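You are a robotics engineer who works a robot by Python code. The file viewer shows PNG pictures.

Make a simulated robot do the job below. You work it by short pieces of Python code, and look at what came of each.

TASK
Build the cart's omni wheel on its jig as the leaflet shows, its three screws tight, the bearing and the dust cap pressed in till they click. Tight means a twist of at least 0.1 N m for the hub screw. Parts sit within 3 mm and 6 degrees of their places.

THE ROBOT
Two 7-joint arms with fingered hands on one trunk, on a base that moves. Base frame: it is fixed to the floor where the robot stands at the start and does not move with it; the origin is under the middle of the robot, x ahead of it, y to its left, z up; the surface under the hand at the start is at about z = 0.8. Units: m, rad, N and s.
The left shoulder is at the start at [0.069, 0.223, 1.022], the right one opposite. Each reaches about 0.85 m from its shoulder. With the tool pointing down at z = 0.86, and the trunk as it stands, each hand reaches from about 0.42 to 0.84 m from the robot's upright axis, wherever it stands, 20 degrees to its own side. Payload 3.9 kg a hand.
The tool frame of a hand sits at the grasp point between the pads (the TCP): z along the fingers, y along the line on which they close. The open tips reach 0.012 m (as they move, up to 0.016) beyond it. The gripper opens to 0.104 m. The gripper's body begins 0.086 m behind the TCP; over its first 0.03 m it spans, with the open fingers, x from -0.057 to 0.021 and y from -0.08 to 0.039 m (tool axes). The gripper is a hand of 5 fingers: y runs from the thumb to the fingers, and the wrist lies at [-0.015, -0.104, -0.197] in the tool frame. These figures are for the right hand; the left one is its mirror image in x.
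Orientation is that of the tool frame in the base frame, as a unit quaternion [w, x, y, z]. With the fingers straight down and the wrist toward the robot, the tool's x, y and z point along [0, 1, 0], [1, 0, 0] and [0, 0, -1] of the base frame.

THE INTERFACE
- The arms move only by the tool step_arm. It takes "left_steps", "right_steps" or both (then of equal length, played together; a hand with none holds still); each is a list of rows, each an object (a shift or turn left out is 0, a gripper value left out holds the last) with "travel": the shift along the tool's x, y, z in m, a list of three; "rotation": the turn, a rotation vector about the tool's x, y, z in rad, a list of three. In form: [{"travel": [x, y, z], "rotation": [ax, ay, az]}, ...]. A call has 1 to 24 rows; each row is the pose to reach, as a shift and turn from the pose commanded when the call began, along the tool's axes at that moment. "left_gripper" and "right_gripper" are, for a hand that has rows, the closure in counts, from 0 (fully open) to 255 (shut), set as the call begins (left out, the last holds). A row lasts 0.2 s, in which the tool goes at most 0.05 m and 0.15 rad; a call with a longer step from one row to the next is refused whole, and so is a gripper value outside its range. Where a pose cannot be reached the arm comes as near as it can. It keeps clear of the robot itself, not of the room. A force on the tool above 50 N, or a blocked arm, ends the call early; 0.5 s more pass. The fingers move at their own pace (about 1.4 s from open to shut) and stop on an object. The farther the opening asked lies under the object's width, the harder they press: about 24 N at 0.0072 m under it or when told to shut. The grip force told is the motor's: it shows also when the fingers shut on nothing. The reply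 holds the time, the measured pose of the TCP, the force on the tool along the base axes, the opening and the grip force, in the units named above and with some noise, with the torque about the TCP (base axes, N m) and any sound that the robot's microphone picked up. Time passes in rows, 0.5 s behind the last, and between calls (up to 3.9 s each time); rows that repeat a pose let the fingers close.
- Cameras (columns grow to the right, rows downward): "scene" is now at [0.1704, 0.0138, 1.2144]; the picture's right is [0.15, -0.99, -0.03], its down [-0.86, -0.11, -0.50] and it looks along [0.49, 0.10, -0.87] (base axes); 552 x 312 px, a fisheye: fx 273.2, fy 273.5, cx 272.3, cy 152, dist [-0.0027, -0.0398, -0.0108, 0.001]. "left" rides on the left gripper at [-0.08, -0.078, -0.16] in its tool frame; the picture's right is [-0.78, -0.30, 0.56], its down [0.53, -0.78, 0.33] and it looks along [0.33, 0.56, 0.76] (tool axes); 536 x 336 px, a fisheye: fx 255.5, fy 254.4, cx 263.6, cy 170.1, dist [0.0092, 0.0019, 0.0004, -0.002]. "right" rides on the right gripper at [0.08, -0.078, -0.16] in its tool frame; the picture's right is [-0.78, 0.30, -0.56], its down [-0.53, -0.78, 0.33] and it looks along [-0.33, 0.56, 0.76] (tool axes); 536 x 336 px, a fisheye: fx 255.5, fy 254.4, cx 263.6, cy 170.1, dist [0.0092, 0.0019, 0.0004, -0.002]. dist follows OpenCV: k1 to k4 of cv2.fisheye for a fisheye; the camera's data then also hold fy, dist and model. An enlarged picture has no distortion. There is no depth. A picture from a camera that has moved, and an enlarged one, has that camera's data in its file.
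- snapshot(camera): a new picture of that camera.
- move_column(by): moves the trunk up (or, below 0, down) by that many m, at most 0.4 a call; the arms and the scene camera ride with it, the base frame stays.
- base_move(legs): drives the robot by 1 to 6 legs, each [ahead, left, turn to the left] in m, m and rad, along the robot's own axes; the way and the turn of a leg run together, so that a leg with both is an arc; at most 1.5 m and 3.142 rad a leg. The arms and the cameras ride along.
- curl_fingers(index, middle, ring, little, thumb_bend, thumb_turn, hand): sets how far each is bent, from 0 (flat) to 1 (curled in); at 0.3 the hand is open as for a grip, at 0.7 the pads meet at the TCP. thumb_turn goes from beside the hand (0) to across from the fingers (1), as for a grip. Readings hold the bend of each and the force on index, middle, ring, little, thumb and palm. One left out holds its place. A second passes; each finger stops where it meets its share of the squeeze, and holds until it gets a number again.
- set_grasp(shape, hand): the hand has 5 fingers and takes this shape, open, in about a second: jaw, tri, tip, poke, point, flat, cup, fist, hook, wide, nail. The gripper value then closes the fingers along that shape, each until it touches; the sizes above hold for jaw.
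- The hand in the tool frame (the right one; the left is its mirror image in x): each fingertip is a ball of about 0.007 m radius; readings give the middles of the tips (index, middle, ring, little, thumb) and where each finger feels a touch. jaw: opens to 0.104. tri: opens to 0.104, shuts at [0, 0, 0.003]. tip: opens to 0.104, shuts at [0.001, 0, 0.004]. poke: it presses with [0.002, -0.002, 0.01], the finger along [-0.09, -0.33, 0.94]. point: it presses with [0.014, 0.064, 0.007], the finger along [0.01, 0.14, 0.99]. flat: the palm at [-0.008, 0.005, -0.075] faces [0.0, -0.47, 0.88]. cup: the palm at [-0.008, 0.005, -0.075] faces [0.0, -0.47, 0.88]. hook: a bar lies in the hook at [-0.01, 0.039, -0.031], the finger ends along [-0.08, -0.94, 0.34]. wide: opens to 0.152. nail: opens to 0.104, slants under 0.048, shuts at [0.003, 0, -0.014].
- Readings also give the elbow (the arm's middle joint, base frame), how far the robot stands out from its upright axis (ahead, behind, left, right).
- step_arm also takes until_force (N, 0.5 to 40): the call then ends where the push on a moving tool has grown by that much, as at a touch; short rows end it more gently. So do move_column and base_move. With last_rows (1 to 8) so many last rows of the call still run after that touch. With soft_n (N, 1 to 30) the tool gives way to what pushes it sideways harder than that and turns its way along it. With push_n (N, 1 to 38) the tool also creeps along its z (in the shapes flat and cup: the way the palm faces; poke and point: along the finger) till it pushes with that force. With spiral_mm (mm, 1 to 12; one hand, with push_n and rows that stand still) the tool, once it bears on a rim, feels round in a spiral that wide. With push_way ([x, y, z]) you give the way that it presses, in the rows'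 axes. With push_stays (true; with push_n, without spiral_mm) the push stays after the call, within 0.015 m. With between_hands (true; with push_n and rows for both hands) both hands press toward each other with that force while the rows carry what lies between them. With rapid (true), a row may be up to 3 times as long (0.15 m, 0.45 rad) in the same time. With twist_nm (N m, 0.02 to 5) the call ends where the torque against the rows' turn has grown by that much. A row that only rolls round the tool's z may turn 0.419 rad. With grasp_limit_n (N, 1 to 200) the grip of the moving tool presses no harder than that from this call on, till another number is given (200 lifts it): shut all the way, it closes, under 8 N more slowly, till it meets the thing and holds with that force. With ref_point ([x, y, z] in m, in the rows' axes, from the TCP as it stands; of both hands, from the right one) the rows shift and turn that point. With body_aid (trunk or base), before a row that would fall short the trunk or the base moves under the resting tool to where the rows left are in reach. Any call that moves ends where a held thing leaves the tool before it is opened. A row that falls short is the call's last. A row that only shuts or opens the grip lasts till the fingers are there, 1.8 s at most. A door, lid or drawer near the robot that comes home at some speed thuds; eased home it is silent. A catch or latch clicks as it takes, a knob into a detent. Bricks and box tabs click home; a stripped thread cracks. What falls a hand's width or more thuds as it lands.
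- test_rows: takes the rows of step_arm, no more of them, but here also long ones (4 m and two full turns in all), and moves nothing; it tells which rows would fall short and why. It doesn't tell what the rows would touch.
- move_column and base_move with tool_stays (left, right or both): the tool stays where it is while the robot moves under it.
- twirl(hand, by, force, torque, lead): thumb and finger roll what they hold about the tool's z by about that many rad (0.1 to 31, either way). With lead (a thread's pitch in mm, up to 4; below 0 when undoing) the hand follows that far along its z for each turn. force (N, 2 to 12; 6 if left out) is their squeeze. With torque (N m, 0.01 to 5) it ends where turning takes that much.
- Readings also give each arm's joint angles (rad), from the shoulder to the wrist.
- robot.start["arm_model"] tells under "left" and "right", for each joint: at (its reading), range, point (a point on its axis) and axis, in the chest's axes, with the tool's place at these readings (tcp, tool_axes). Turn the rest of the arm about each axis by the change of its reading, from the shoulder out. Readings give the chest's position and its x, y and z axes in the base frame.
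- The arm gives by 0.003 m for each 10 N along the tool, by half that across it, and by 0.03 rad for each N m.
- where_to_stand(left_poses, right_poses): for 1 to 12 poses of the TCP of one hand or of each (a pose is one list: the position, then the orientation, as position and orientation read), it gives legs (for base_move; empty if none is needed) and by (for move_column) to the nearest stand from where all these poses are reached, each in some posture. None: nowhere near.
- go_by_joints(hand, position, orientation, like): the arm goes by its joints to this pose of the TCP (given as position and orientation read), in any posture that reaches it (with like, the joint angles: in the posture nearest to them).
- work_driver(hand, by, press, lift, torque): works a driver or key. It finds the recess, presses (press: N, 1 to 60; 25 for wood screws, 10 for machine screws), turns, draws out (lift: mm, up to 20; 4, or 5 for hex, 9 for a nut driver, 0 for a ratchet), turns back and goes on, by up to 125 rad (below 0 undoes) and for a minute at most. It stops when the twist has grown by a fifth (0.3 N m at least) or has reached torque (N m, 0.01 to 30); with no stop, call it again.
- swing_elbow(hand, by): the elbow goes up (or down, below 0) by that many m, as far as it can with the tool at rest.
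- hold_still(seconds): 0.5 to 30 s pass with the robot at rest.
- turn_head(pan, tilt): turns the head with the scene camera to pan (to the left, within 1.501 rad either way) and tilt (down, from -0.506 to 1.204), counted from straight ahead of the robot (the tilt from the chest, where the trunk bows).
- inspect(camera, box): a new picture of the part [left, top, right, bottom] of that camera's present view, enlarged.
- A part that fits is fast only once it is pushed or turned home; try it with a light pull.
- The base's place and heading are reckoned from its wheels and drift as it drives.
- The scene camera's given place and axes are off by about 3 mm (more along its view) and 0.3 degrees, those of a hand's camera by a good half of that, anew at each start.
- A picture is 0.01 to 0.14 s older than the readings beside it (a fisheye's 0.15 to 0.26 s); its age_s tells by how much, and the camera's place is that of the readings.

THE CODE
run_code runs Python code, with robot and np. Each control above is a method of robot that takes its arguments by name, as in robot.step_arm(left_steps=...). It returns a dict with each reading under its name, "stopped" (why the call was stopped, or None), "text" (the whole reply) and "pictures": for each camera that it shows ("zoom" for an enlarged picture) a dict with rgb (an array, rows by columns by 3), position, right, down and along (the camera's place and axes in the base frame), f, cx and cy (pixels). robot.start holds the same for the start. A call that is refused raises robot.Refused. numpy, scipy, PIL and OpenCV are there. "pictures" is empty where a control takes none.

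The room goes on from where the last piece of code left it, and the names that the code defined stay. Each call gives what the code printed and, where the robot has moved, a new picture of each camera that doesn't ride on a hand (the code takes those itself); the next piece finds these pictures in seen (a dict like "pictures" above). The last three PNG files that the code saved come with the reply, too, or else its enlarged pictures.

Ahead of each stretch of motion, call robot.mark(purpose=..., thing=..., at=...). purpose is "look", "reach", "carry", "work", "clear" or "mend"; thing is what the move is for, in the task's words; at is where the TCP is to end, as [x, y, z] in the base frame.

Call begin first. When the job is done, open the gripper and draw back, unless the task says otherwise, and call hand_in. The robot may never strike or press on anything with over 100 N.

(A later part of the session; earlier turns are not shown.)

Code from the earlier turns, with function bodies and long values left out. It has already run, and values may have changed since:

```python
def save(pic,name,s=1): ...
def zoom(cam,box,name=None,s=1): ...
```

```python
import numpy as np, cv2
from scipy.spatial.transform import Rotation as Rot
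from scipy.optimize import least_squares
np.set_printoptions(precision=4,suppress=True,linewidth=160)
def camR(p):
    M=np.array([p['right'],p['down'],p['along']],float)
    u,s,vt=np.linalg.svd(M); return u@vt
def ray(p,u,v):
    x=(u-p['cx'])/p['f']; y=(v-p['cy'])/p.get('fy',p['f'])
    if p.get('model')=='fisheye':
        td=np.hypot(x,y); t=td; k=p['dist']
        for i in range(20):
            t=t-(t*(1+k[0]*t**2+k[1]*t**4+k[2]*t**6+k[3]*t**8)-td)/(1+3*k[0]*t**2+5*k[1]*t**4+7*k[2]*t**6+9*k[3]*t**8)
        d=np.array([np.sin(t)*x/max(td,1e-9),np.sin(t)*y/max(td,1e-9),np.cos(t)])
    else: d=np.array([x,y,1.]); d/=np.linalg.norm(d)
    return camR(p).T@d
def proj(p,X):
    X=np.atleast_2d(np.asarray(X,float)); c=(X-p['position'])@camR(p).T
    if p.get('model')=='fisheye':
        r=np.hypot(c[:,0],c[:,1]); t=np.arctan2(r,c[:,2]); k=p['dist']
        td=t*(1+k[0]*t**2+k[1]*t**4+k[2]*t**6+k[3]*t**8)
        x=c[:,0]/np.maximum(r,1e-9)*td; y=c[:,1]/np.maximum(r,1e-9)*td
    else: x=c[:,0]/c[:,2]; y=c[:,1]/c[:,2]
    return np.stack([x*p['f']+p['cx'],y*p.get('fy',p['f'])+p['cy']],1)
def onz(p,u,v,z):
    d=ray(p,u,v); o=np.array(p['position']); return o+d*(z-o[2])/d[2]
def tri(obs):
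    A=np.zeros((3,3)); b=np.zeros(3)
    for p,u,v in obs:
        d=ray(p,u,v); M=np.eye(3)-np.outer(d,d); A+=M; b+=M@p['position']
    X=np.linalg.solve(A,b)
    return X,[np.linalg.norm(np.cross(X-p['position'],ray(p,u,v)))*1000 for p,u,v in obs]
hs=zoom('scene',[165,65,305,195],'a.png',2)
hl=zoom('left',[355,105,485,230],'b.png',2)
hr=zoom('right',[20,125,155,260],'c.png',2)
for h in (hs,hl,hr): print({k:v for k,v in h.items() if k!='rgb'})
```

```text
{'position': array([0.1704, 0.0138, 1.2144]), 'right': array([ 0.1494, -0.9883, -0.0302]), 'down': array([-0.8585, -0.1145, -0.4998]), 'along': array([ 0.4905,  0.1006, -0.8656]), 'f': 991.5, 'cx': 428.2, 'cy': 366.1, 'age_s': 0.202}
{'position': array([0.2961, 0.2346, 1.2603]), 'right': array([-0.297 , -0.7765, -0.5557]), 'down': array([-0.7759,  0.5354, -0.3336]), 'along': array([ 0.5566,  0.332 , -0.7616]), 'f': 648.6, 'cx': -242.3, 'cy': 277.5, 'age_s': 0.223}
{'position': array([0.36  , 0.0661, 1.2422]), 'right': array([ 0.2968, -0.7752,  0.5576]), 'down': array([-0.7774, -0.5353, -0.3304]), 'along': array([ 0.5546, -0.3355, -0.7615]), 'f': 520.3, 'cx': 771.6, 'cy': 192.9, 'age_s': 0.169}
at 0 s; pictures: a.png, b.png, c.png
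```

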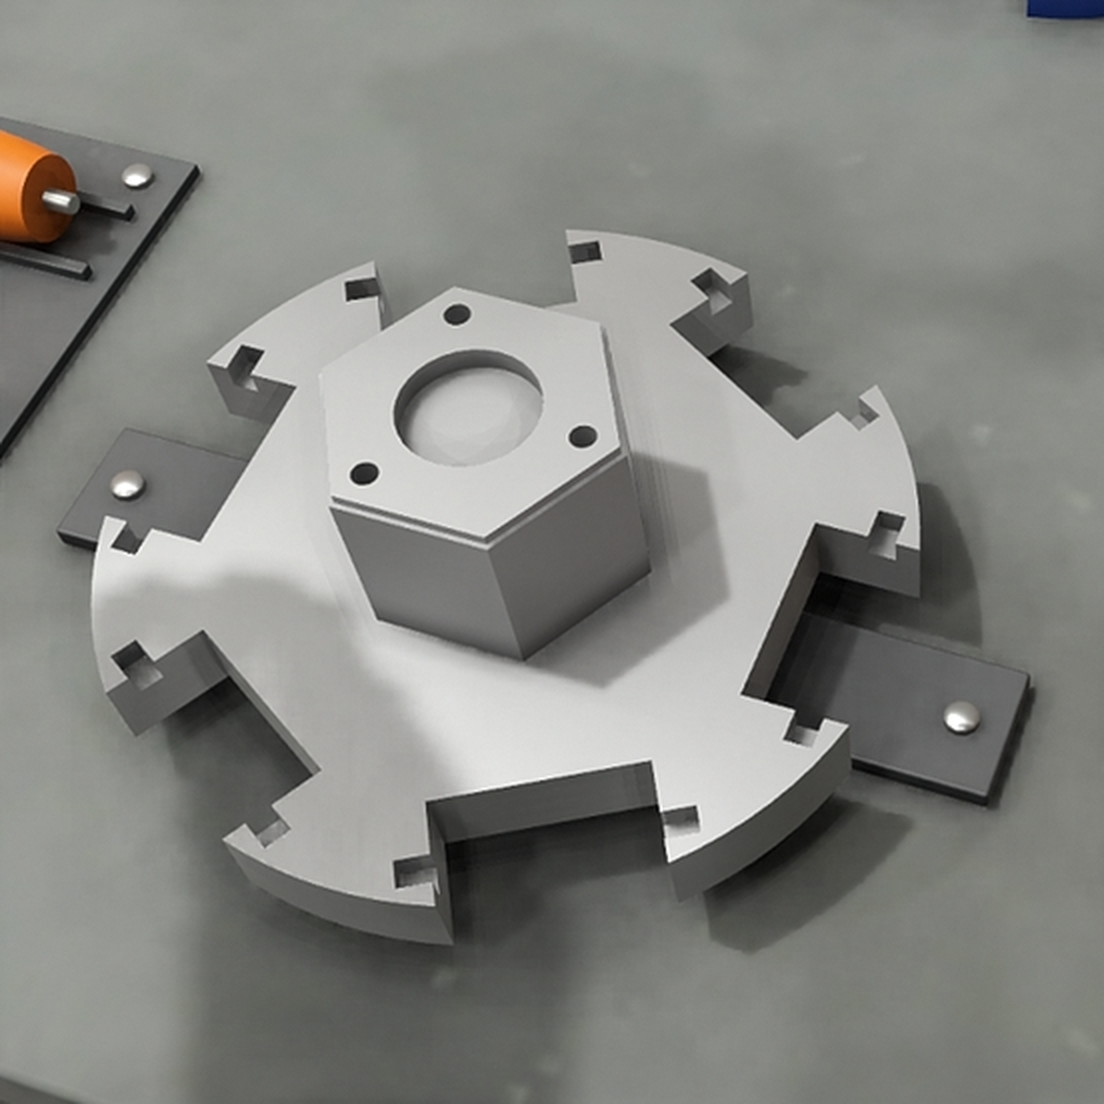

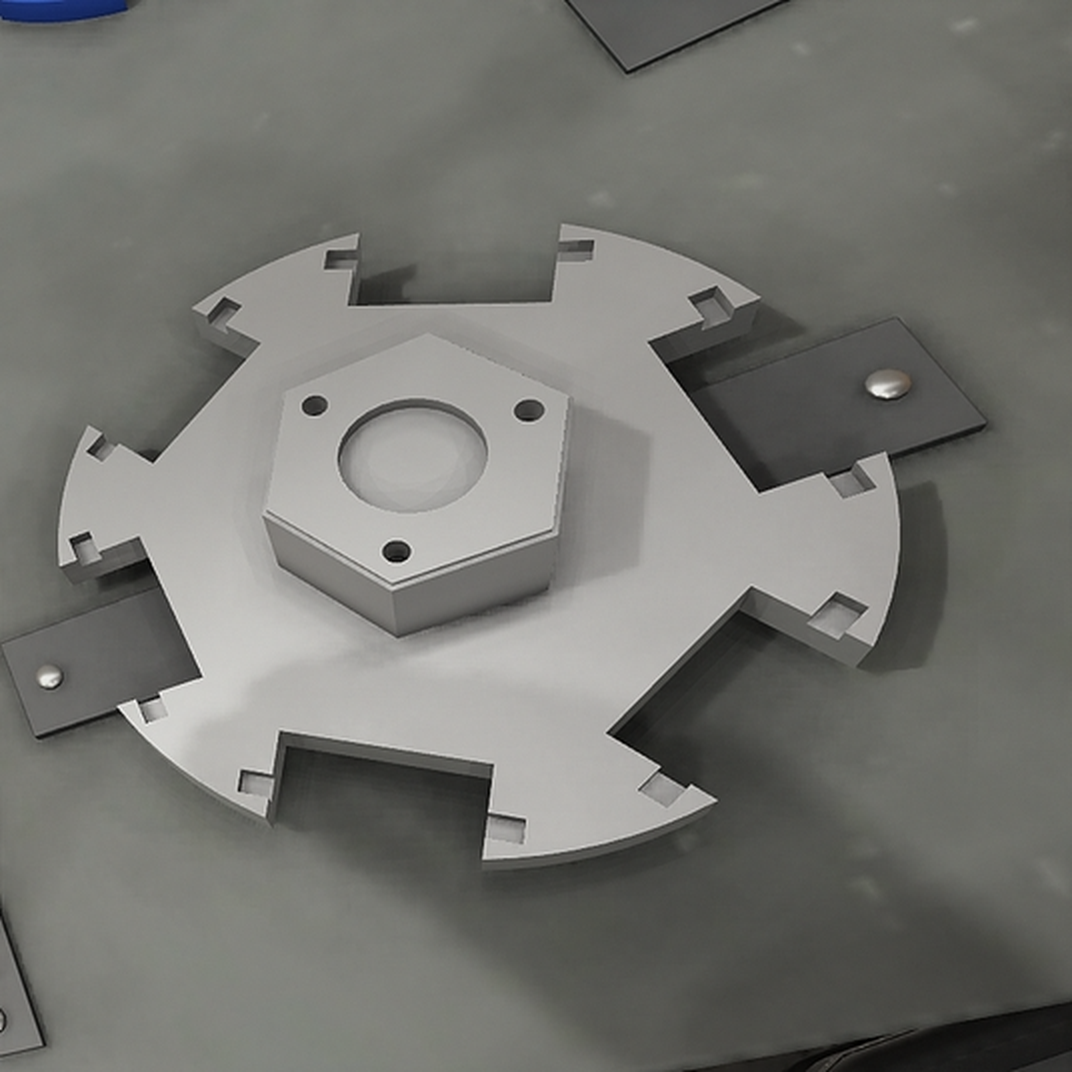

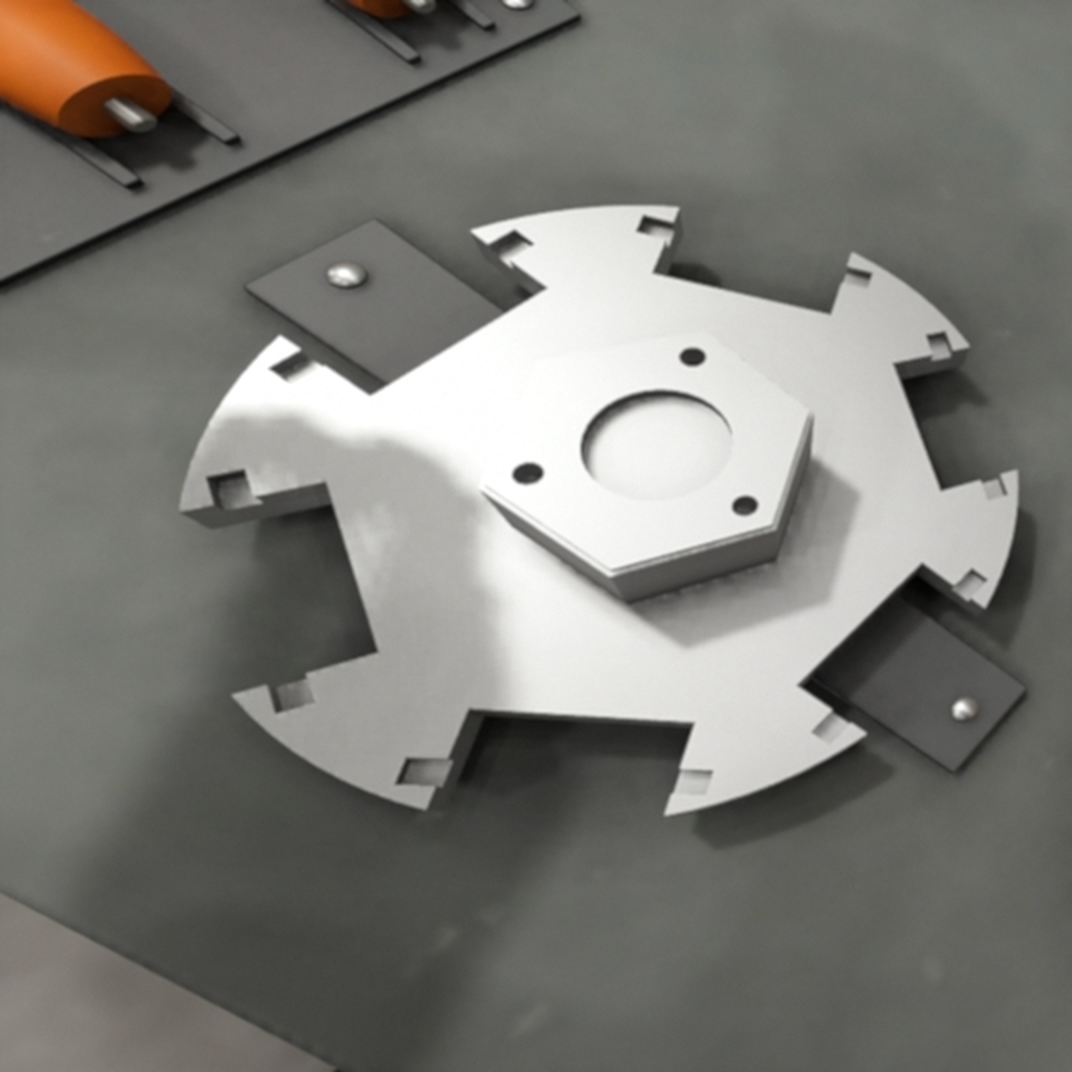

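```python
def h(U,V,s=2): return ((U+0.5)/s-0.5,(V+0.5)/s-0.5)
P={'A':[(457,314),(314,404),(692,356)],'B':[(583,436),(529,410),(744,505)],'C':[(364,473),(397,551),(527,473)],
'rl':[(127,486),(49,676),(346,274)],'rr':[(962,716),(888,383),(964,708)]}
sc=[(375,262),(566,230),(748,273),(876,386),(920,547),(849,726),(668,863),(435,905),(223,840),(106,693),(106,517),(207,363)]
lc=[(92,426),(192,307),(359,233),(561,223),(761,297),(886,453),(873,645),(717,800),(482,860),(267,818),(118,708),(59,567)]
rc=[(680,207),(852,252),(969,347),(1018,470),(986,608),(866,733),(665,815),(427,809),(232,695),(180,512),(281,336),(471,231)]
for i in range(12): P['o%d'%i]=[sc[i],lc[i],rc[i]]
X={}
for k,v in P.items():
    o=[(p,*h(*uv)) for p,uv in zip((hs,hl,hr),v)]
    X[k],e=tri(o); print(k,X[k],np.round(e,1),tri(o[1:])[0],tri(o[:2])[0])
O=np.array([X['o%d'%i] for i in range(12)]); c=O.mean(0); print(c,np.linalg.norm(O-c,axis=1))
print(np.degrees(np.arctan2(*(O-c)[:,[1,0]].T)))
Hh=np.array([X[k] for k in 'ABC']); print(Hh.mean(0),np.linalg.norm(Hh-Hh.mean(0),axis=1),np.degrees(np.arctan2(*(Hh-Hh.mean(0))[:,[1,0]].T)))
```

```text
A [0.4621 0.1605 0.8746] [1.9 2.4 1.4] [0.4605 0.1603 0.8816] [0.4633 0.16   0.8729]
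B [0.4316 0.1244 0.8739] [1.7 2.2 1.4] [0.4305 0.1249 0.8809] [0.4324 0.1237 0.8725]
C [0.4153 0.169  0.8745] [1.8 2.3 1.1] [0.4148 0.1686 0.8807] [0.416  0.1686 0.8732]
rl [0.4565 0.264  0.8002] [2.3 3.  0.9] [0.4555 0.262  0.8076] [0.4577 0.2642 0.7984]
rr [0.4165 0.038  0.7982] [1.9 2.5 1.9] [0.4152 0.0407 0.8093] [0.4172 0.0367 0.7965]
o0 [0.5167 0.2066 0.8281] [2.  2.2 1.4] [0.5144 0.2056 0.8356] [0.5175 0.2061 0.8266]
o1 [0.5347 0.1593 0.8275] [2.1 2.7 1.6] [0.5314 0.1592 0.8365] [0.5365 0.1586 0.8253]
o2 [0.5256 0.1087 0.827 ] [1.8 2.4 1.9] [0.5222 0.1097 0.8363] [0.5275 0.1077 0.8247]
o3 [0.4935 0.0697 0.8255] [1.9 2.5 1.5] [0.4909 0.0713 0.8347] [0.4946 0.0687 0.824 ]
o4 [0.445  0.0521 0.8258] [1.5 2.  1.5] [0.4435 0.054  0.834 ] [0.446  0.0511 0.8243]
o5 [0.3946 0.0615 0.8247] [1.7 2.2 1.6] [0.3941 0.0632 0.8334] [0.3951 0.0605 0.8235]
o6 [0.3552 0.095  0.8252] [2.1 2.6 1.1] [0.3557 0.0958 0.8333] [0.3555 0.0944 0.8241]
o7 [0.338  0.1431 0.8257] [2.  2.4 0.8] [0.3388 0.1429 0.8322] [0.3382 0.1427 0.8248]
o8 [0.3469 0.1941 0.8259] [2.1 2.6 0.7] [0.3476 0.1931 0.8323] [0.3473 0.1939 0.8248]
o9 [0.3796 0.2323 0.8271] [2.1 2.5 0.6] [0.3799 0.2309 0.8329] [0.3799 0.2322 0.8263]
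o10 [0.428  0.2498 0.8269] [1.9 2.3 0.6] [0.4276 0.2483 0.8325] [0.4286 0.2498 0.8258]
o11 [0.4783 0.2406 0.8271] [1.8 2.6 1. ] [0.4769 0.2392 0.8335] [0.4797 0.2407 0.8251]
[0.4363 0.1511 0.8264] [0.0977 0.0987 0.0988 0.0995 0.0993 0.0988 0.0986 0.0987 0.0992 0.0991 0.0991 0.0989]
[  34.6425    4.7657  -25.4131  -54.9007  -84.9998 -114.9718 -145.3743 -175.3699  154.3199  124.9208   94.8093   64.9018]
[0.4363 0.1513 0.8743] [0.0274 0.0273 0.0275] [  19.6096 -100.0428  139.8825]
at 0 s; pictures: none, as the robot has not moved
```

```python
rs=zoom('scene',[50,50,190,170],'a.png',2)
rl=zoom('left',[250,145,365,275],'b.png',2)
ps=zoom('scene',[205,140,260,195],'c.png',2)
```

```text
at 0 s; pictures: a.png, b.png, c.png
```

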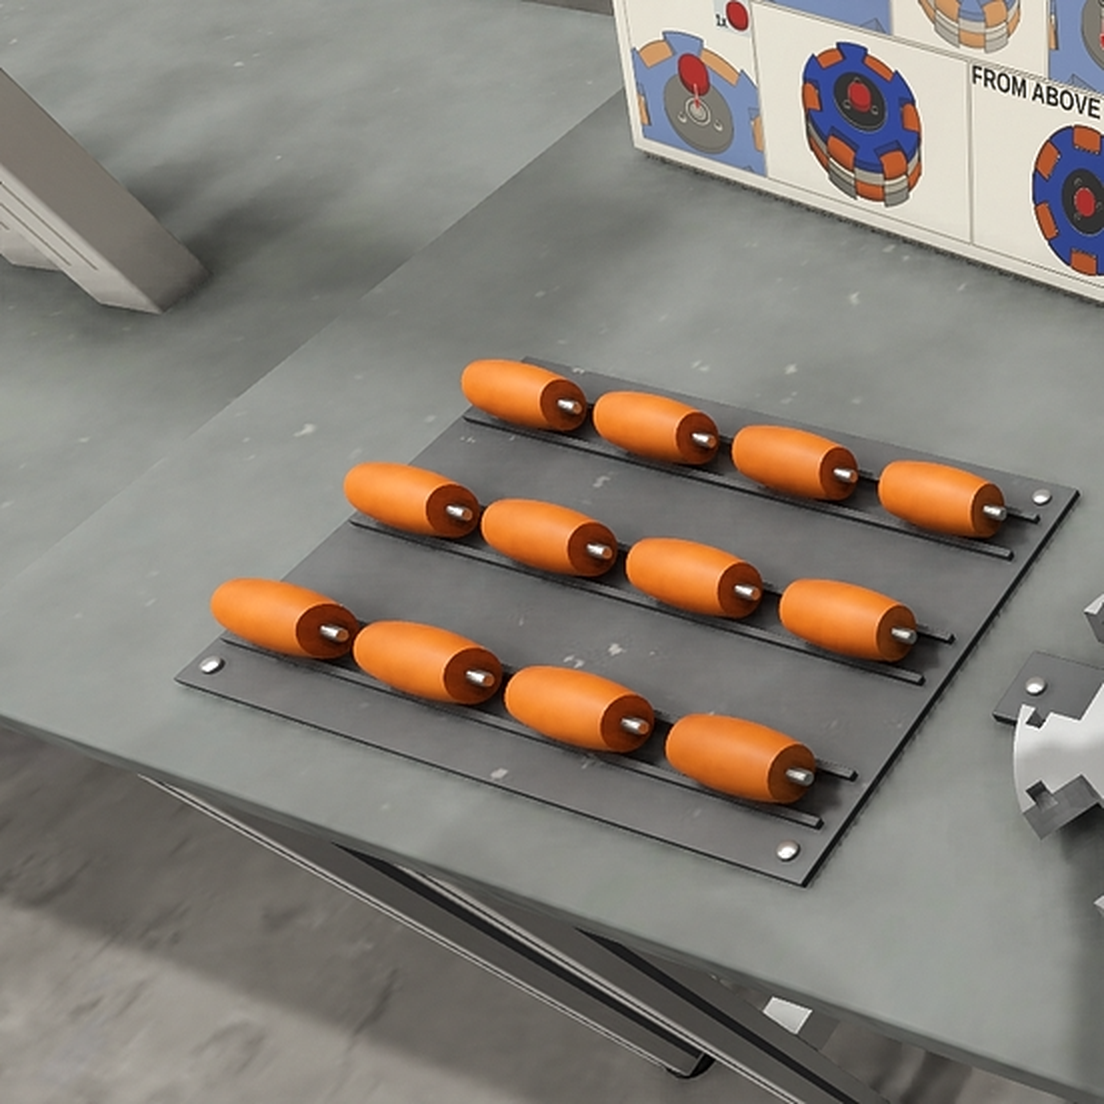

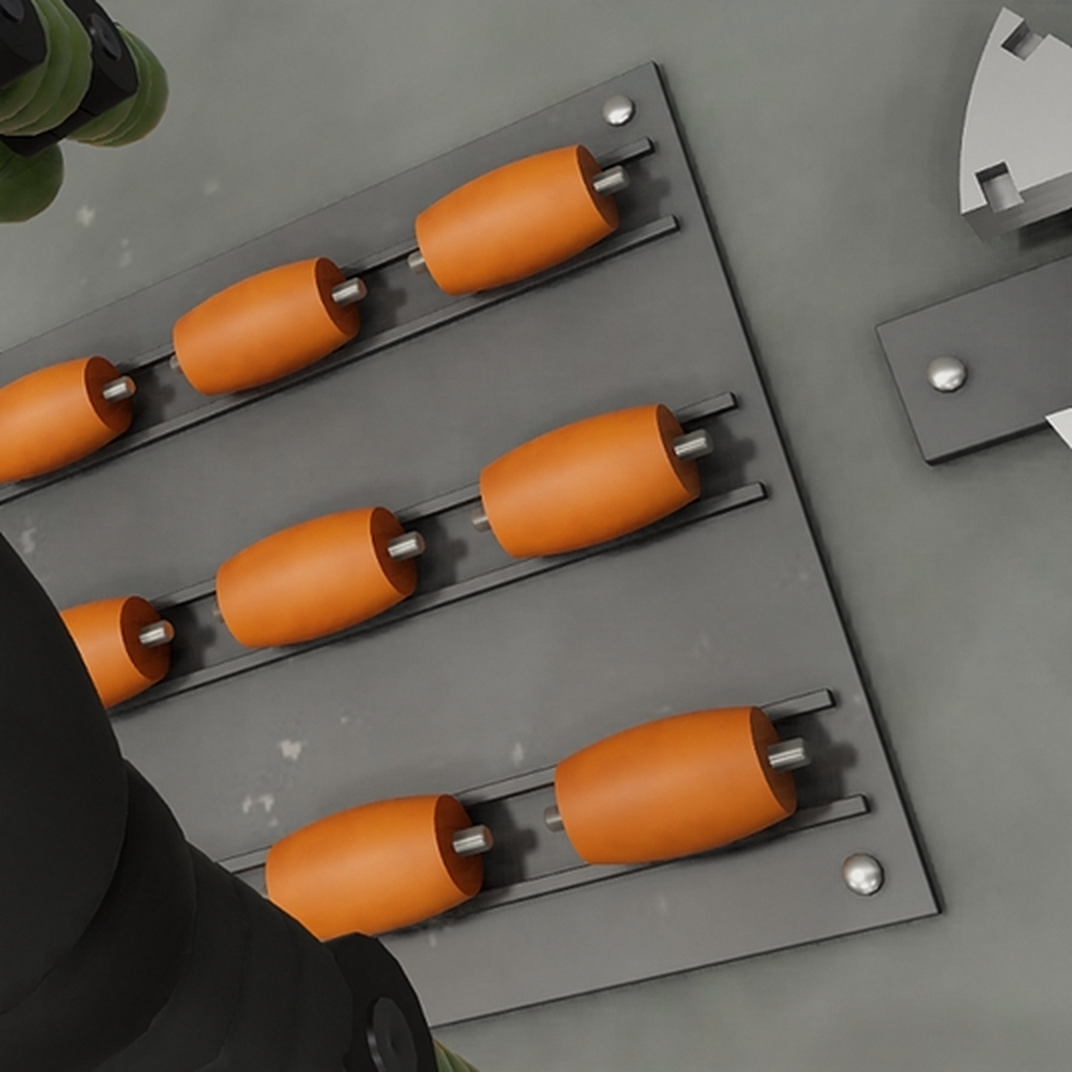

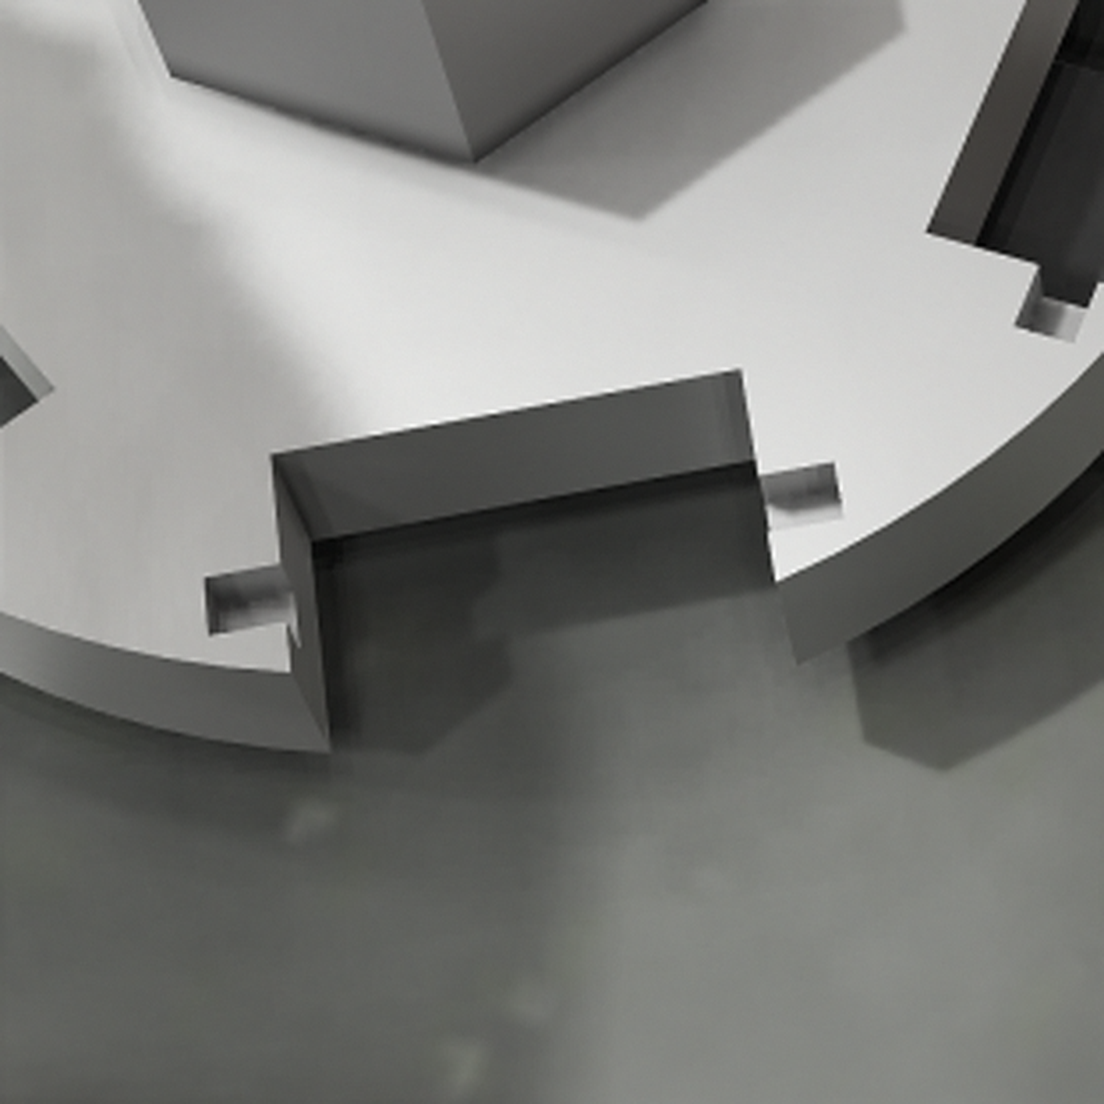

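```python
zt=0.8264
def loc(Xp,c,az):
    a=np.radians(az); d=Xp[:2]-c[:2]; return np.array([d@[np.cos(a),np.sin(a)],d@[-np.sin(a),np.cos(a)]])*1000
Os=np.array([onz(hs,*h(*uv),zt) for uv in sc]); cs=Os.mean(0); print(cs,np.linalg.norm(Os-cs,axis=1))
for nm,uv in dict(inL=(272,454),inR=(741,368),outL=(291,672),outR=(775,581),sL1=(204,577),sL2=(209,636),sL3=(282,564),sL4=(287,622),sR1=(834,461),sR2=(844,518),sR3=(759,476),sR4=(768,531)).items():
    print(nm,loc(onz(ps,*h(*uv),zt),cs,-160.1))
def vert(p,top,zt,bot):
    T=onz(p,*h(*top),zt); d=ray(p,*h(*bot)); o=p['position']
    t=((T[:2]-o[:2])@d[:2])/(d[:2]@d[:2]); return (o+t*d-T)*1000
print('thick',vert(ps,(291,672),zt,(330,752)),vert(ps,(272,454),zt,(313,541)),'slot',vert(ps,(287,622),zt,(299,647)),vert(ps,(282,564),zt,(295,592)))
print('slot depth',vert(hs,(905,514),zt,(899,532)))
# rollers: pin end centres
RS={0:(808,777),1:(911,636),2:(1001,513),3:(644,727),4:(755,594),5:(852,476),6:(489,680),7:(608,552),8:(713,441)}
RL={0:(803,751),1:(706,442),2:(623,178),3:(488,838),4:(420,543),5:(361,289),7:(169,632),8:(130,386)}
for k in RL:
    print(k,*tri([(rs,*h(*RS[k])),(rl,*h(*RL[k]))]))
print('riv',tri([(rs,*h(788,850)),(rl,*h(862,874))]),tri([(rs,*h(1041,497)),(rl,*h(618,109))]))
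print('corner',tri([(rs,*h(805,883)),(rl,*h(939,911))]),tri([(rs,*h(1079,491)),(rl,*h(653,61))]))
zr=0.8145
f=lambda U,V:onz(rl,*h(U,V),zr)
print('pin tip-tip',np.linalg.norm(f(803,751)-f(547,819)),'pin dia',np.linalg.norm(f(785,740)-f(792,768)),'end dia',np.linalg.norm(f(754,706)-f(788,812)),'max dia',np.linalg.norm(f(650,722)-f(686,856)),'pin len',np.linalg.norm(f(803,751)-f(772,758)))
```

```text
[0.4342 0.151  0.8264] [0.0987 0.0991 0.0994 0.0992 0.0997 0.0995 0.0992 0.099  0.0995 0.0997 0.0996 0.0992]
inL [ 69.5128 -25.8884]
inR [69.7712 25.1222]
outL [ 95.7816 -26.2267]
outR [95.9914 24.9022]
sL1 [ 82.7596 -34.2841]
sL2 [ 89.799  -34.3236]
sL3 [ 82.9733 -26.0186]
sL4 [ 89.9023 -26.1138]
sR1 [83.1861 33.2222]
sR2 [90.174  33.1929]
sR3 [83.277  25.0887]
sR4 [89.9966 25.0547]
thick [ -0.0834   0.1063 -20.3466] [  0.0339  -0.0467 -20.7687] slot [-0.0214  0.0278 -6.0815] [-0.0312  0.0414 -6.6741]
slot depth [-0.238   1.5153 -7.3322]
0 [0.393  0.3339 0.8107] [np.float64(2.31648241897584), np.float64(2.316482418975903)]
1 [0.4677 0.3199 0.8112] [np.float64(2.1385334471764312), np.float64(2.138533447176575)]
2 [0.5424 0.3061 0.8115] [np.float64(2.0241520712900862), np.float64(2.024152071289984)]
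3 [0.407  0.4129 0.8115] [np.float64(2.3612067609786527), np.float64(2.36120676097872)]
4 [0.482  0.3994 0.8111] [np.float64(2.405145050436106), np.float64(2.405145050436196)]
5 [0.5568 0.3855 0.8117] [np.float64(2.183500410039803), np.float64(2.1835004100399713)]
7 [0.4969 0.4792 0.8113] [np.float64(2.046192774799715), np.float64(2.0461927747996267)]
8 [0.573  0.4661 0.8099] [np.float64(2.0935235324276427), np.float64(2.09352353242761)]
riv (array([0.3666, 0.3381, 0.7965]), [np.float64(2.676574127107192), np.float64(2.676574127107217)]) (array([0.5689, 0.3005, 0.7972]), [np.float64(2.72768327556057), np.float64(2.7276832755607634)])
corner (array([0.3541, 0.327 , 0.7936]), [np.float64(2.2569373478932557), np.float64(2.2569373478932375)]) (array([0.5785, 0.286 , 0.7932]), [np.float64(2.4299802931745957), np.float64(2.429980293174336)])
pin tip-tip 0.06379543934965069 pin dia 0.006226790560351869 end dia 0.02406004883119813 max dia 0.03074511396616468 pin len 0.007234991561924299
at 0 s; pictures: none, as the robot has not moved
```

```python
def ortho(p,x0,x1,y0,y1,z,res):
    xs=np.arange(x1,x0,-res); ys=np.arange(y1,y0,-res)
    Xg,Yg=np.meshgrid(xs,ys,indexing='ij')
    uv=proj(p,np.stack([Xg.ravel(),Yg.ravel(),np.full(Xg.size,z)],1)).reshape(len(xs),len(ys),2).astype(np.float32)
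    return cv2.remap(p['rgb'],uv[...,0],uv[...,1],cv2.INTER_CUBIC)
def grid(im,x0,x1,y0,y1,res,step):
    im=im.copy()
    for x in np.arange(np.ceil(x0/step)*step,x1,step):
        v=int(round((x1-x)/res)); cv2.line(im,(0,v),(im.shape[1],v),(0,255,255),1); cv2.putText(im,'%.2f'%x,(2,v-2),0,0.4,(255,255,0),1)
    for y in np.arange(np.ceil(y0/step)*step,y1,step):
        u=int(round((y1-y)/res)); cv2.line(im,(u,0),(u,im.shape[0]),(0,255,255),1); cv2.putText(im,'%.2f'%y,(u+2,12),0,0.4,(255,255,0),1)
    return im
S0=robot.start['pictures']['scene']
save(grid(ortho(S0,0.05,1.0,-0.6,0.8,0.795,0.001),0.05,1.0,-0.6,0.8,0.001,0.1),'a.png')
zoom('left',[420,15,536,110],'b.png',2)
zoom('right',[170,150,300,270],'c.png',2)
```

```text
at 0 s; pictures: a.png, b.png, c.png
```

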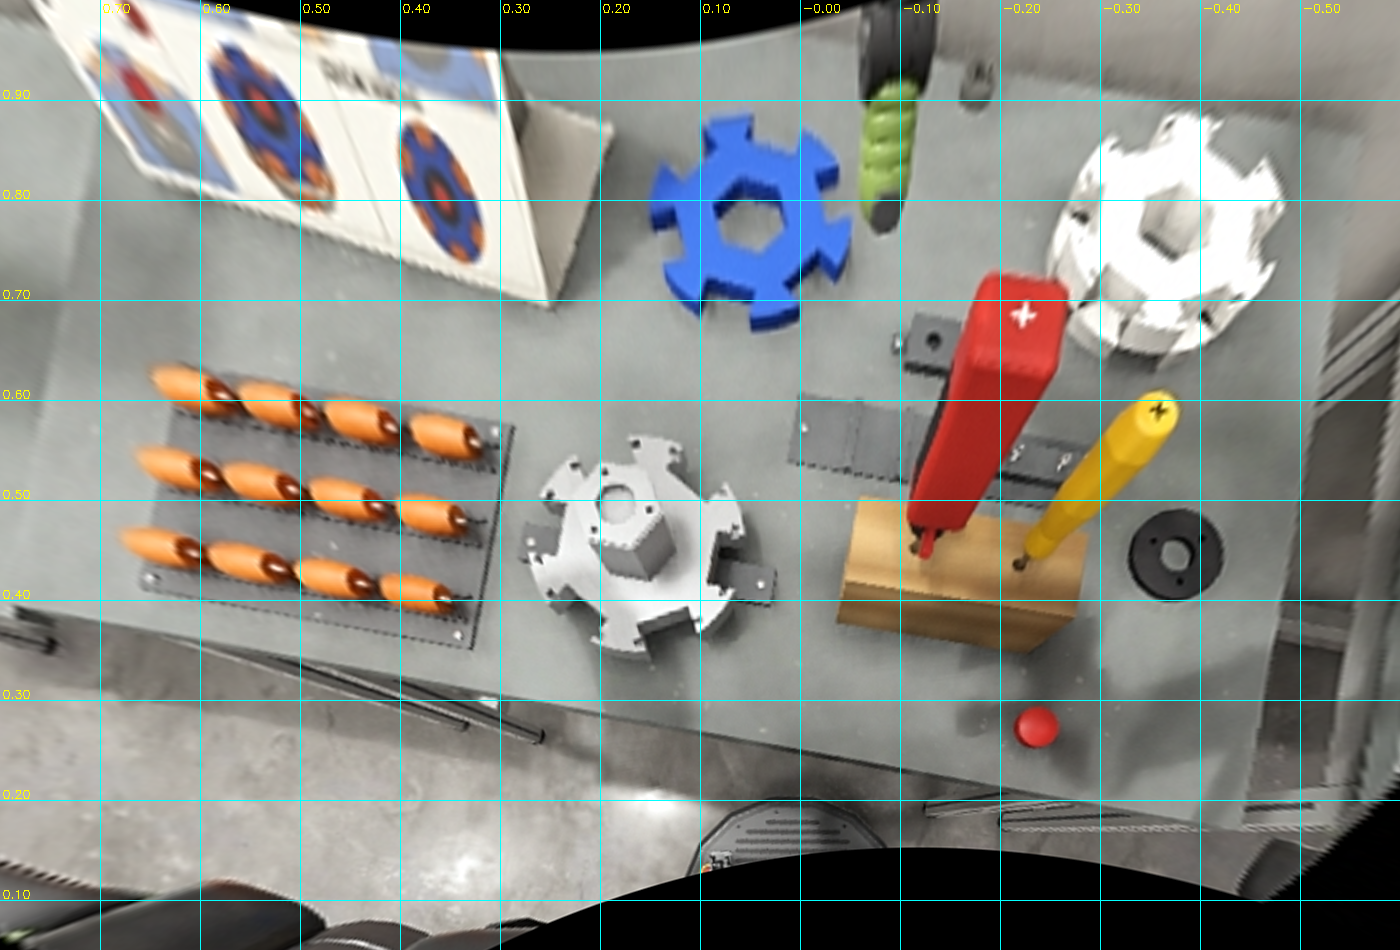

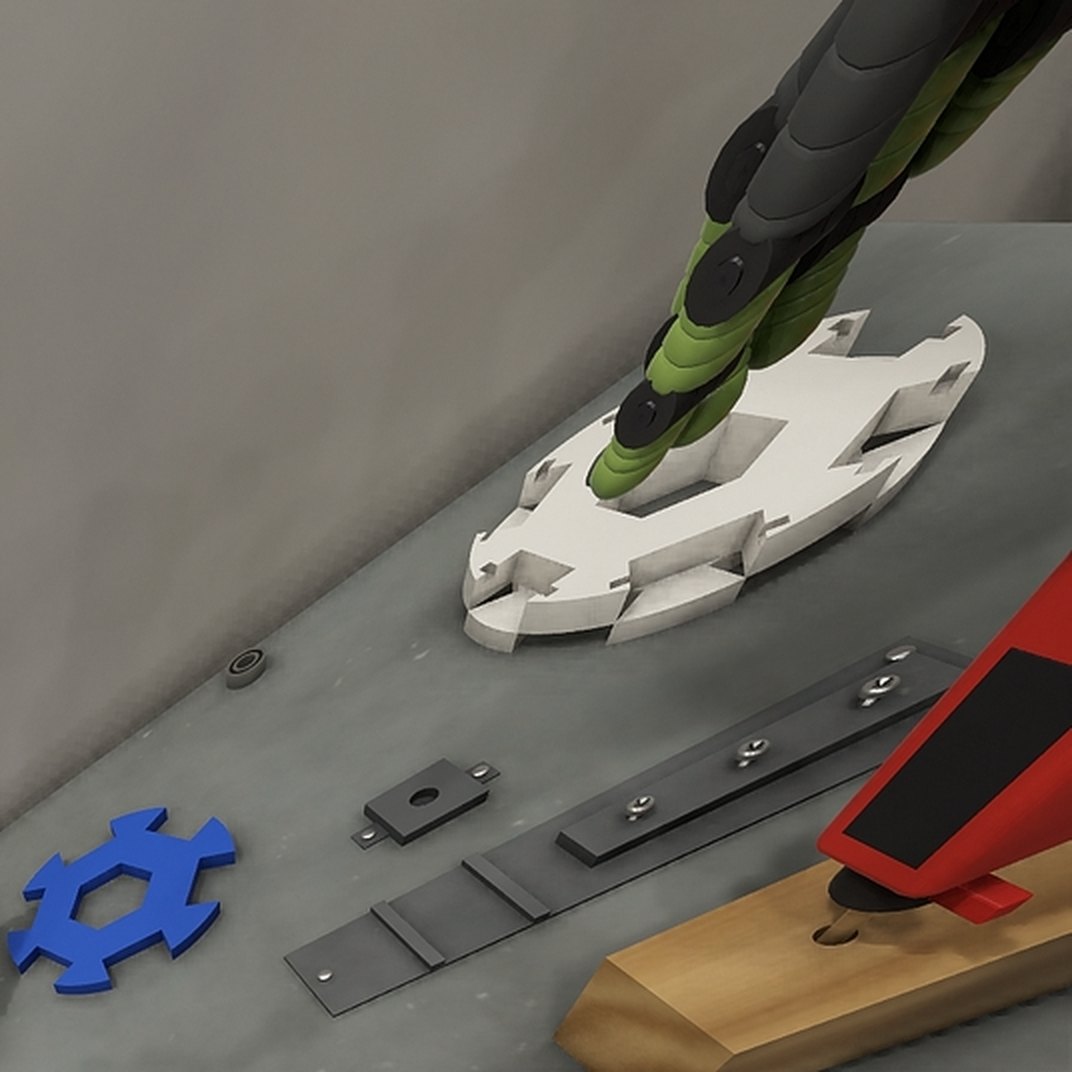

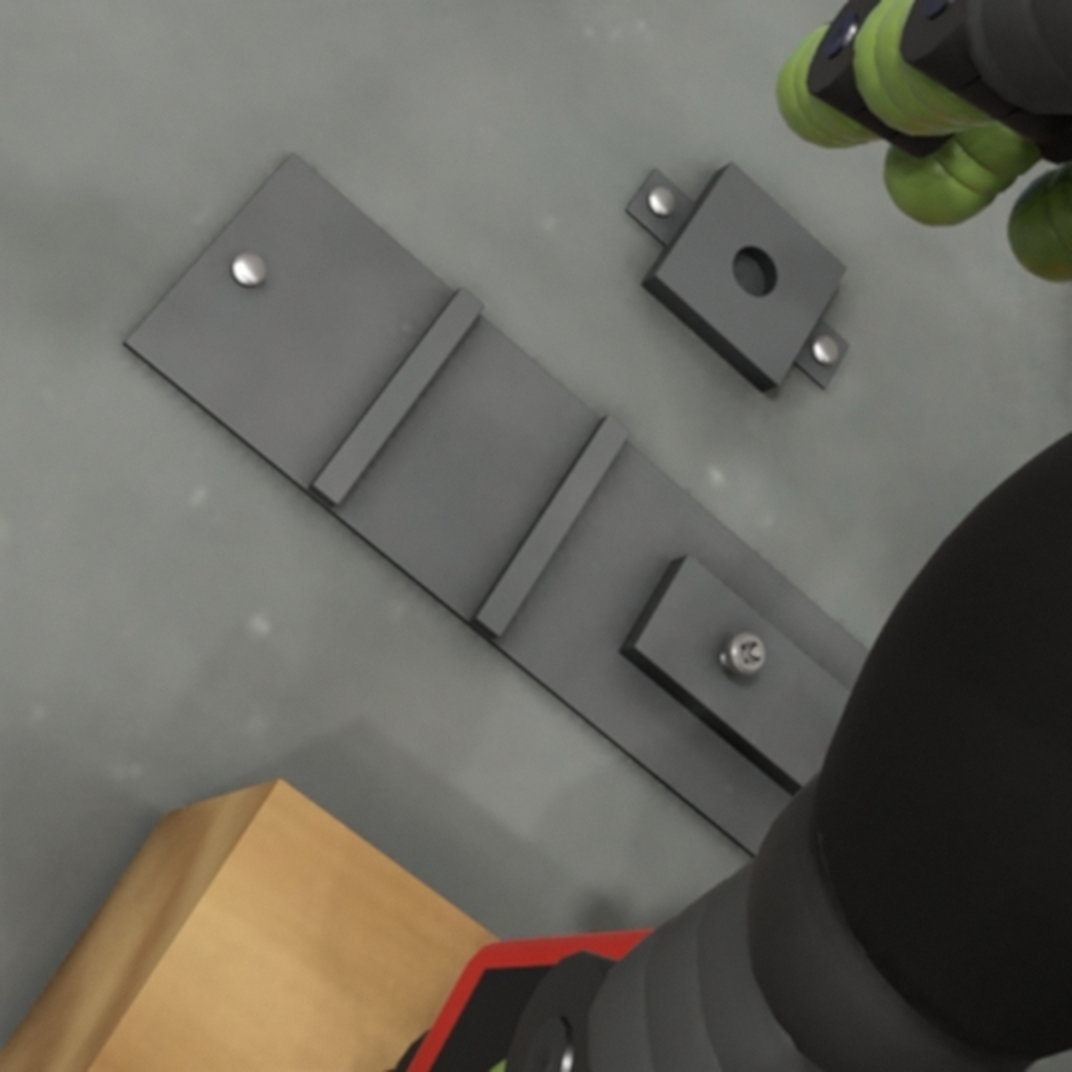

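```python
AM=robot.start['arm_model']
def chest(r):
    return np.array(r['chest position']),np.array(r['chest axes']).T
def fk(hand,q,ch,all=False):
    m=AM[hand]; R=np.eye(3); t=np.zeros(3); pts=[];axs=[]
    for i in range(7):
        a=np.array(m['axis'][i]);a=a/np.linalg.norm(a); p=np.array(m['point'][i])
        pts.append(R@p+t); axs.append(R@a)
        Ri=Rot.from_rotvec(a*(q[i]-m['at'][i])).as_matrix()
        t=R@(p-Ri@p)+t; R=R@Ri
    P=R@np.array(m['tcp'])+t; T=R@np.array(m['tool_axes']).T
    c,C=ch
    if all: return c+C@P,C@T,(np.array(pts)@C.T+c),np.array(axs)@C.T
    return c+C@P,C@T
def q2R(q): return Rot.from_quat([q[1],q[2],q[3],q[0]]).as_matrix()
def R2q(R): x=Rot.from_matrix(R).as_quat(); return [float(x[3]),float(x[0]),float(x[1]),float(x[2])]
R0=np.array([[0,1,0],[1,0,0],[0,0,-1.]])
def Rz(d): return Rot.from_euler('z',d,degrees=True).as_matrix()
def Rdown(yaw,tx=0,ty=0):
    # yaw of tool y from base x; then tilt about the tool's x and y (deg)
    return Rz(yaw)@R0@Rot.from_euler('x',tx,degrees=True).as_matrix()@Rot.from_euler('y',ty,degrees=True).as_matrix()
def ik(hand,P,R,ch,q0,marg=0.0,it=80,center=True):
    lim=np.array(AM[hand]['range']); lo=lim[:,0]+marg; hi=lim[:,1]-marg; q=np.clip(np.array(q0,float),lo,hi)
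    mid=lim.mean(1); hr=(lim[:,1]-lim[:,0])/2
    for k in range(it):
        p,T,pts,ax=fk(hand,q,ch,True)
        e=np.r_[P-p,0.3*Rot.from_matrix(R@T.T).as_rotvec()]
        J=np.vstack([np.cross(ax,p-pts).T,0.3*ax.T])
        w=np.ones(7)
        for rep in range(2):
            Jw=J*w; Ji=Jw.T@np.linalg.inv(Jw@Jw.T+1e-4*np.eye(6))
            dq=Ji@e
            if center and k<it-15:
                g=-np.sign(q-mid)*(np.abs(q-mid)/hr)**8*0.3
                dq=dq+w*((np.eye(7)-Ji@Jw)@g)
            bl=((q<=lo+1e-6)&(dq<0))|((q>=hi-1e-6)&(dq>0))
            if not bl.any(): break
            w[bl]=0
        n=np.abs(dq).max()
        if n>0.3: dq*=0.3/n
        q=np.clip(q+dq,lo,hi)
    p,T=fk(hand,q,ch); err=np.linalg.norm(np.r_[P-p,0.3*Rot.from_matrix(R@T.T).as_rotvec()])
    return q,err,np.minimum(q-lim[:,0],lim[:,1]-q).min()
st=robot.start; ch0=chest(st)
print(fk('left',st['left_joint angles'],ch0),fk('right',st['right_joint angles'],ch0))
HC=np.array([0.4355,0.1512])
def pocket(az,r=0.087): return HC+r*np.array([np.cos(np.radians(az)),np.sin(np.radians(az))])
L1=[(20,20),(-40,-40),(-100,-100),(-160,20),(140,-40),(80,-100)]
L2=[(50,50),(-10,-10),(-70,-70),(-130,50),(170,-10),(110,-70)]
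def pose(p,R): return [float(v) for v in p]+R2q(R)
for nm,poses in [('L1',[pose([*pocket(a),0.83],Rdown(y)) for a,y in L1]),('L2',[pose([*pocket(a),0.86],Rdown(y)) for a,y in L2]),
  ('L1b',[pose([*pocket(a),0.83],Rdown(y if y>-90 else y+180)) for a,y in L1]),
  ('tray',[pose([x,y,0.812],Rdown(-10)) for x,y in [(0.398,0.365),(0.548,0.337),(0.44,0.6),(0.59,0.575)]])]:
    r=robot.where_to_stand(left_poses=poses); print(nm,r['text'])
```

```text
(array([0.3709, 0.3125, 1.1018]), array([[ 0.0006,  1.    ,  0.002 ],
       [ 1.    , -0.0006,  0.0013],
       [ 0.0013,  0.002 , -1.    ]])) (array([ 0.4343, -0.0159,  1.0844]), array([[ 0.0008,  1.0001,  0.0005],
       [ 1.    , -0.0008,  0.0022],
       [ 0.0022,  0.0005, -1.0001]]))
L1 legs: []
by: 0.1
L2 legs: []
by: 0.2
L1b legs: []
by: 0.1
tray legs: [[0.075, 0.0, 0.0]]
by: 0.0
at 0 s; pictures: scene
```

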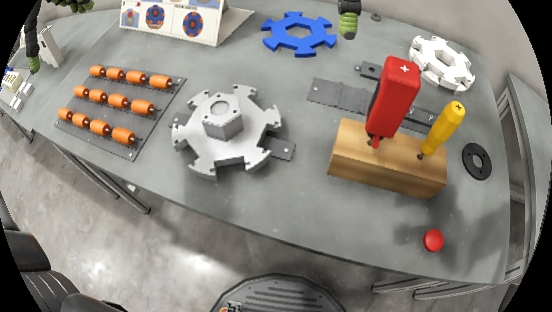

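```python
def best_ik(hand,P,R,ch,seeds):
    best=None
    for s in seeds:
        q,e,m=ik(hand,np.array(P,float),R,ch,s)
        sc_=m if e<1e-3 else -e*10
        if best is None or sc_>best[0]: best=(sc_,q)
    return best
qL=np.array(st['left_joint angles']); qR=np.array(st['right_joint angles'])
tray=[(0.398,0.365),(0.548,0.337),(0.44,0.6),(0.59,0.575)]
import time
t0=time.time()
for up in (0,0.1,0.2,0.24):
  for dx,dy in ((0,0),(0,0.1)):
    ch=(ch0[0]+[dx,dy,up],ch0[1])
    o=[]
    for a,y in L1+[(-100,80),(80,80)]: o.append(best_ik('left',[*pocket(a),0.84],Rdown(y),ch,[qL])[0])
    o2=[best_ik('left',[*pocket(a),0.87],Rdown(y),ch,[qL])[0] for a,y in L2]
    o3=[best_ik('left',[x,y,0.812],Rdown(-10),ch,[qL])[0] for x,y in tray]
    print(up,dx,dy,np.round(o,2),np.round(o2,2),np.round(o3,2))
print(time.time()-t0)
ch=(ch0[0]+[0,0,0.2],ch0[1])
for a,y in L1+L2: print(a,y,best_ik('left',[*pocket(a),0.85],Rdown(y),ch,[qL]))
```

```text
0 0 0 [ 0.43  0.49  0.57 -0.11  0.02  0.55  0.13  0.26] [ 0.32  0.46  0.54  0.29 -0.37  0.38] [0.19 0.65 0.87 0.95]
0 0 0.1 [0.48 0.59 0.68 0.19 0.   0.65 0.13 0.19] [ 0.36  0.57  0.64  0.3  -0.08  0.3 ] [0.03 0.55 0.67 1.01]
0.1 0 0 [ 0.46  0.52  0.61  0.01  0.07  0.7  -0.08  0.23] [ 0.33  0.46  0.55  0.14 -0.37  0.38] [0.27 0.71 0.79 0.89]
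0.1 0 0.1 [0.46 0.62 0.72 0.23 0.05 0.72 0.   0.07] [ 0.34  0.57  0.65  0.14 -0.06  0.31] [0.11 0.61 0.73 1.19]
0.2 0 0 [0.57 0.66 0.75 0.18 0.24 0.84 0.   0.18] [0.32 0.57 0.65 0.15 0.02 0.49] [0.45 0.87 0.57 0.62]
0.2 0 0.1 [0.47 0.76 0.83 0.19 0.22 0.85 0.   0.11] [0.29 0.68 0.76 0.15 0.12 0.43] [0.31 0.78 0.89 1.11]
0.24 0 0 [0.63 0.74 0.83 0.22 0.33 0.89 0.03 0.18] [0.33 0.64 0.72 0.12 0.12 0.57] [0.55 0.97 0.77 0.38]
0.24 0 0.1 [0.5  0.84 0.81 0.17 0.32 0.94 0.05 0.15] [0.29 0.75 0.83 0.15 0.21 0.5 ] [0.42 0.87 0.99 0.99]
2.766897439956665
20 20 (np.float64(0.5602474380260403), array([ 1.2644,  0.7473, -1.5132,  1.9272,  0.4626, -1.4469,  1.6395]))
-40 -40 (np.float64(0.6424422362174496), array([ 1.1726,  0.7528, -1.3679,  1.8708,  0.791 , -0.9022,  0.5104]))
-100 -100 (np.float64(0.7285005873435664), array([ 1.1704,  0.695 , -1.3287,  1.7848,  1.5554, -1.0364, -0.8407]))
-160 20 (np.float64(0.16435999399843437), array([ 1.3467,  0.5919, -1.9076,  2.3489,  0.3835, -1.8299,  2.1775]))
140 -40 (np.float64(0.21783793291246756), array([ 0.9904,  1.2806, -1.4155,  2.2954,  0.634 , -0.703 ,  0.5915]))
80 -100 (np.float64(0.828567460096048), array([ 1.1212,  0.9897, -1.2051,  1.6137,  1.8526, -1.1786, -1.3414]))
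50 50 (np.float64(0.32827371306029973), array([ 1.4602,  0.7054, -1.7593,  1.923 ,  0.6698, -1.6789,  2.2119]))
-10 -10 (np.float64(0.6052287987269287), array([ 1.181 ,  0.7574, -1.3969,  1.908 ,  0.5136, -1.143 ,  1.1121]))
-70 -70 (np.float64(0.6875499533161711), array([ 1.1873,  0.7325, -1.3672,  1.8257,  1.2244, -0.8482, -0.204 ]))
-130 50 (np.float64(0.1306589132510918), array([ 1.5621,  0.2613, -1.9912,  2.0639,  0.9228, -1.8765,  2.7857]))
170 -10 (np.float64(0.06632886120505699), array([ 0.9177,  1.0335, -1.4669,  2.4469,  0.1713, -1.3173,  1.351 ]))
110 -70 (np.float64(0.5288928090485971), array([ 1.0955,  1.2339, -1.3595,  1.9844,  1.5858, -0.707 , -0.6677]))
at 0 s; pictures: none, as the robot has not moved
```

```python
def tilt_for(a,y,t=15): return t if abs(((a-y)+180)%360-180)<90 else -t
for up in (0.15,0.2,0.24):
  for dx,dy in ((0,0),(-0.05,0),(-0.1,0),(-0.05,0.08),(-0.1,0.08)):
    ch=(ch0[0]+[dx,dy,up],ch0[1])
    o=[best_ik('left',[*pocket(a),0.84],Rdown(y,tilt_for(a,y)),ch,[qL])[0] for a,y in L1]
    o2=[best_ik('left',[*pocket(a),0.87],Rdown(y,tilt_for(a,y)),ch,[qL])[0] for a,y in L2]
    o3=[best_ik('left',[x,y,0.812],Rdown(-10),ch,[qL])[0] for x,y in tray]
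    print(up,dx,dy,np.round(o,2),np.round(o2,2),np.round(o3,2))
for i in range(4):
    r=robot.snapshot(camera='left'); print(r['pictures']['left']['position'],r['pictures']['left']['along'],[k for k in r if k not in('pictures',)][:5])
```

```text
0.15 0 0 [0.61 0.74 0.65 0.   0.14 0.69] [ 0.46  0.7   0.68  0.   -0.4   0.48] [0.35 0.78 0.64 0.78]
0.15 -0.05 0 [0.64 0.83 0.76 0.03 0.27 0.58] [ 0.5   0.73  0.79  0.13 -0.02  0.65] [0.49 0.98 0.79 0.2 ]
0.15 -0.1 0 [0.68 0.85 0.74 0.15 0.42 0.49] [0.53 0.76 0.78 0.19 0.14 0.84] [ 0.65  1.22  0.93 -0.47]
0.15 -0.05 0.08 [0.61 0.75 0.72 0.1  0.22 0.7 ] [0.48 0.7  0.73 0.17 0.06 0.55] [0.37 0.9  1.01 0.86]
0.15 -0.1 0.08 [0.65 0.66 0.65 0.17 0.38 0.6 ] [0.51 0.73 0.65 0.19 0.19 0.74] [0.53 1.13 1.17 0.35]
0.2 0 0 [0.65 0.81 0.72 0.21 0.26 0.71] [ 0.48  0.75  0.74  0.   -0.02  0.57] [0.45 0.87 0.57 0.62]
0.2 -0.05 0 [0.7  0.9  0.81 0.26 0.38 0.6 ] [0.52 0.79 0.85 0.09 0.11 0.73] [ 0.59  1.08  0.81 -0.2 ]
0.2 -0.1 0 [0.74 0.82 0.79 0.23 0.53 0.51] [0.56 0.83 0.83 0.14 0.24 0.9 ] [ 0.74  1.15  0.79 -0.66]
0.2 -0.05 0.08 [0.65 0.73 0.7  0.04 0.33 0.72] [0.49 0.75 0.71 0.11 0.16 0.64] [0.47 0.99 1.1  0.72]
0.2 -0.1 0.08 [0.7  0.63 0.62 0.13 0.48 0.62] [0.53 0.7  0.62 0.15 0.29 0.83] [ 0.63  1.13  1.1  -0.15]
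0.24 0 0 [0.7  0.89 0.79 0.32 0.37 0.72] [0.51 0.8  0.8  0.   0.11 0.65] [0.55 0.97 0.77 0.38]
0.24 -0.05 0 [0.75 0.9  0.86 0.35 0.49 0.61] [0.55 0.84 0.9  0.06 0.21 0.82] [ 0.68  1.18  0.88 -0.34]
0.24 -0.1 0 [0.81 0.78 0.79 0.35 0.63 0.51] [0.6  0.86 0.8  0.12 0.33 0.91] [ 0.83  1.04  0.63 -0.86]
0.24 -0.05 0.08 [0.69 0.7  0.68 0.29 0.44 0.73] [0.51 0.78 0.69 0.08 0.26 0.72] [0.57 1.09 1.02 0.53]
0.24 -0.1 0.08 [0.71 0.59 0.59 0.24 0.58 0.63] [0.55 0.67 0.6  0.13 0.38 0.91] [ 0.73  1.08  1.05 -0.35]
[0.2961 0.2346 1.2603] [ 0.5566  0.332  -0.7616] ['stopped', 'text', 'taken']
[0.2961 0.2346 1.2603] [ 0.5566  0.332  -0.7616] ['stopped', 'text', 'taken']
[0.2961 0.2346 1.2603] [ 0.5566  0.332  -0.7616] ['stopped', 'text', 'taken']
[0.2961 0.2346 1.2603] [ 0.5566  0.332  -0.7616] ['stopped', 'text', 'taken']
at 0 s; pictures: none, as the robot has not moved
```

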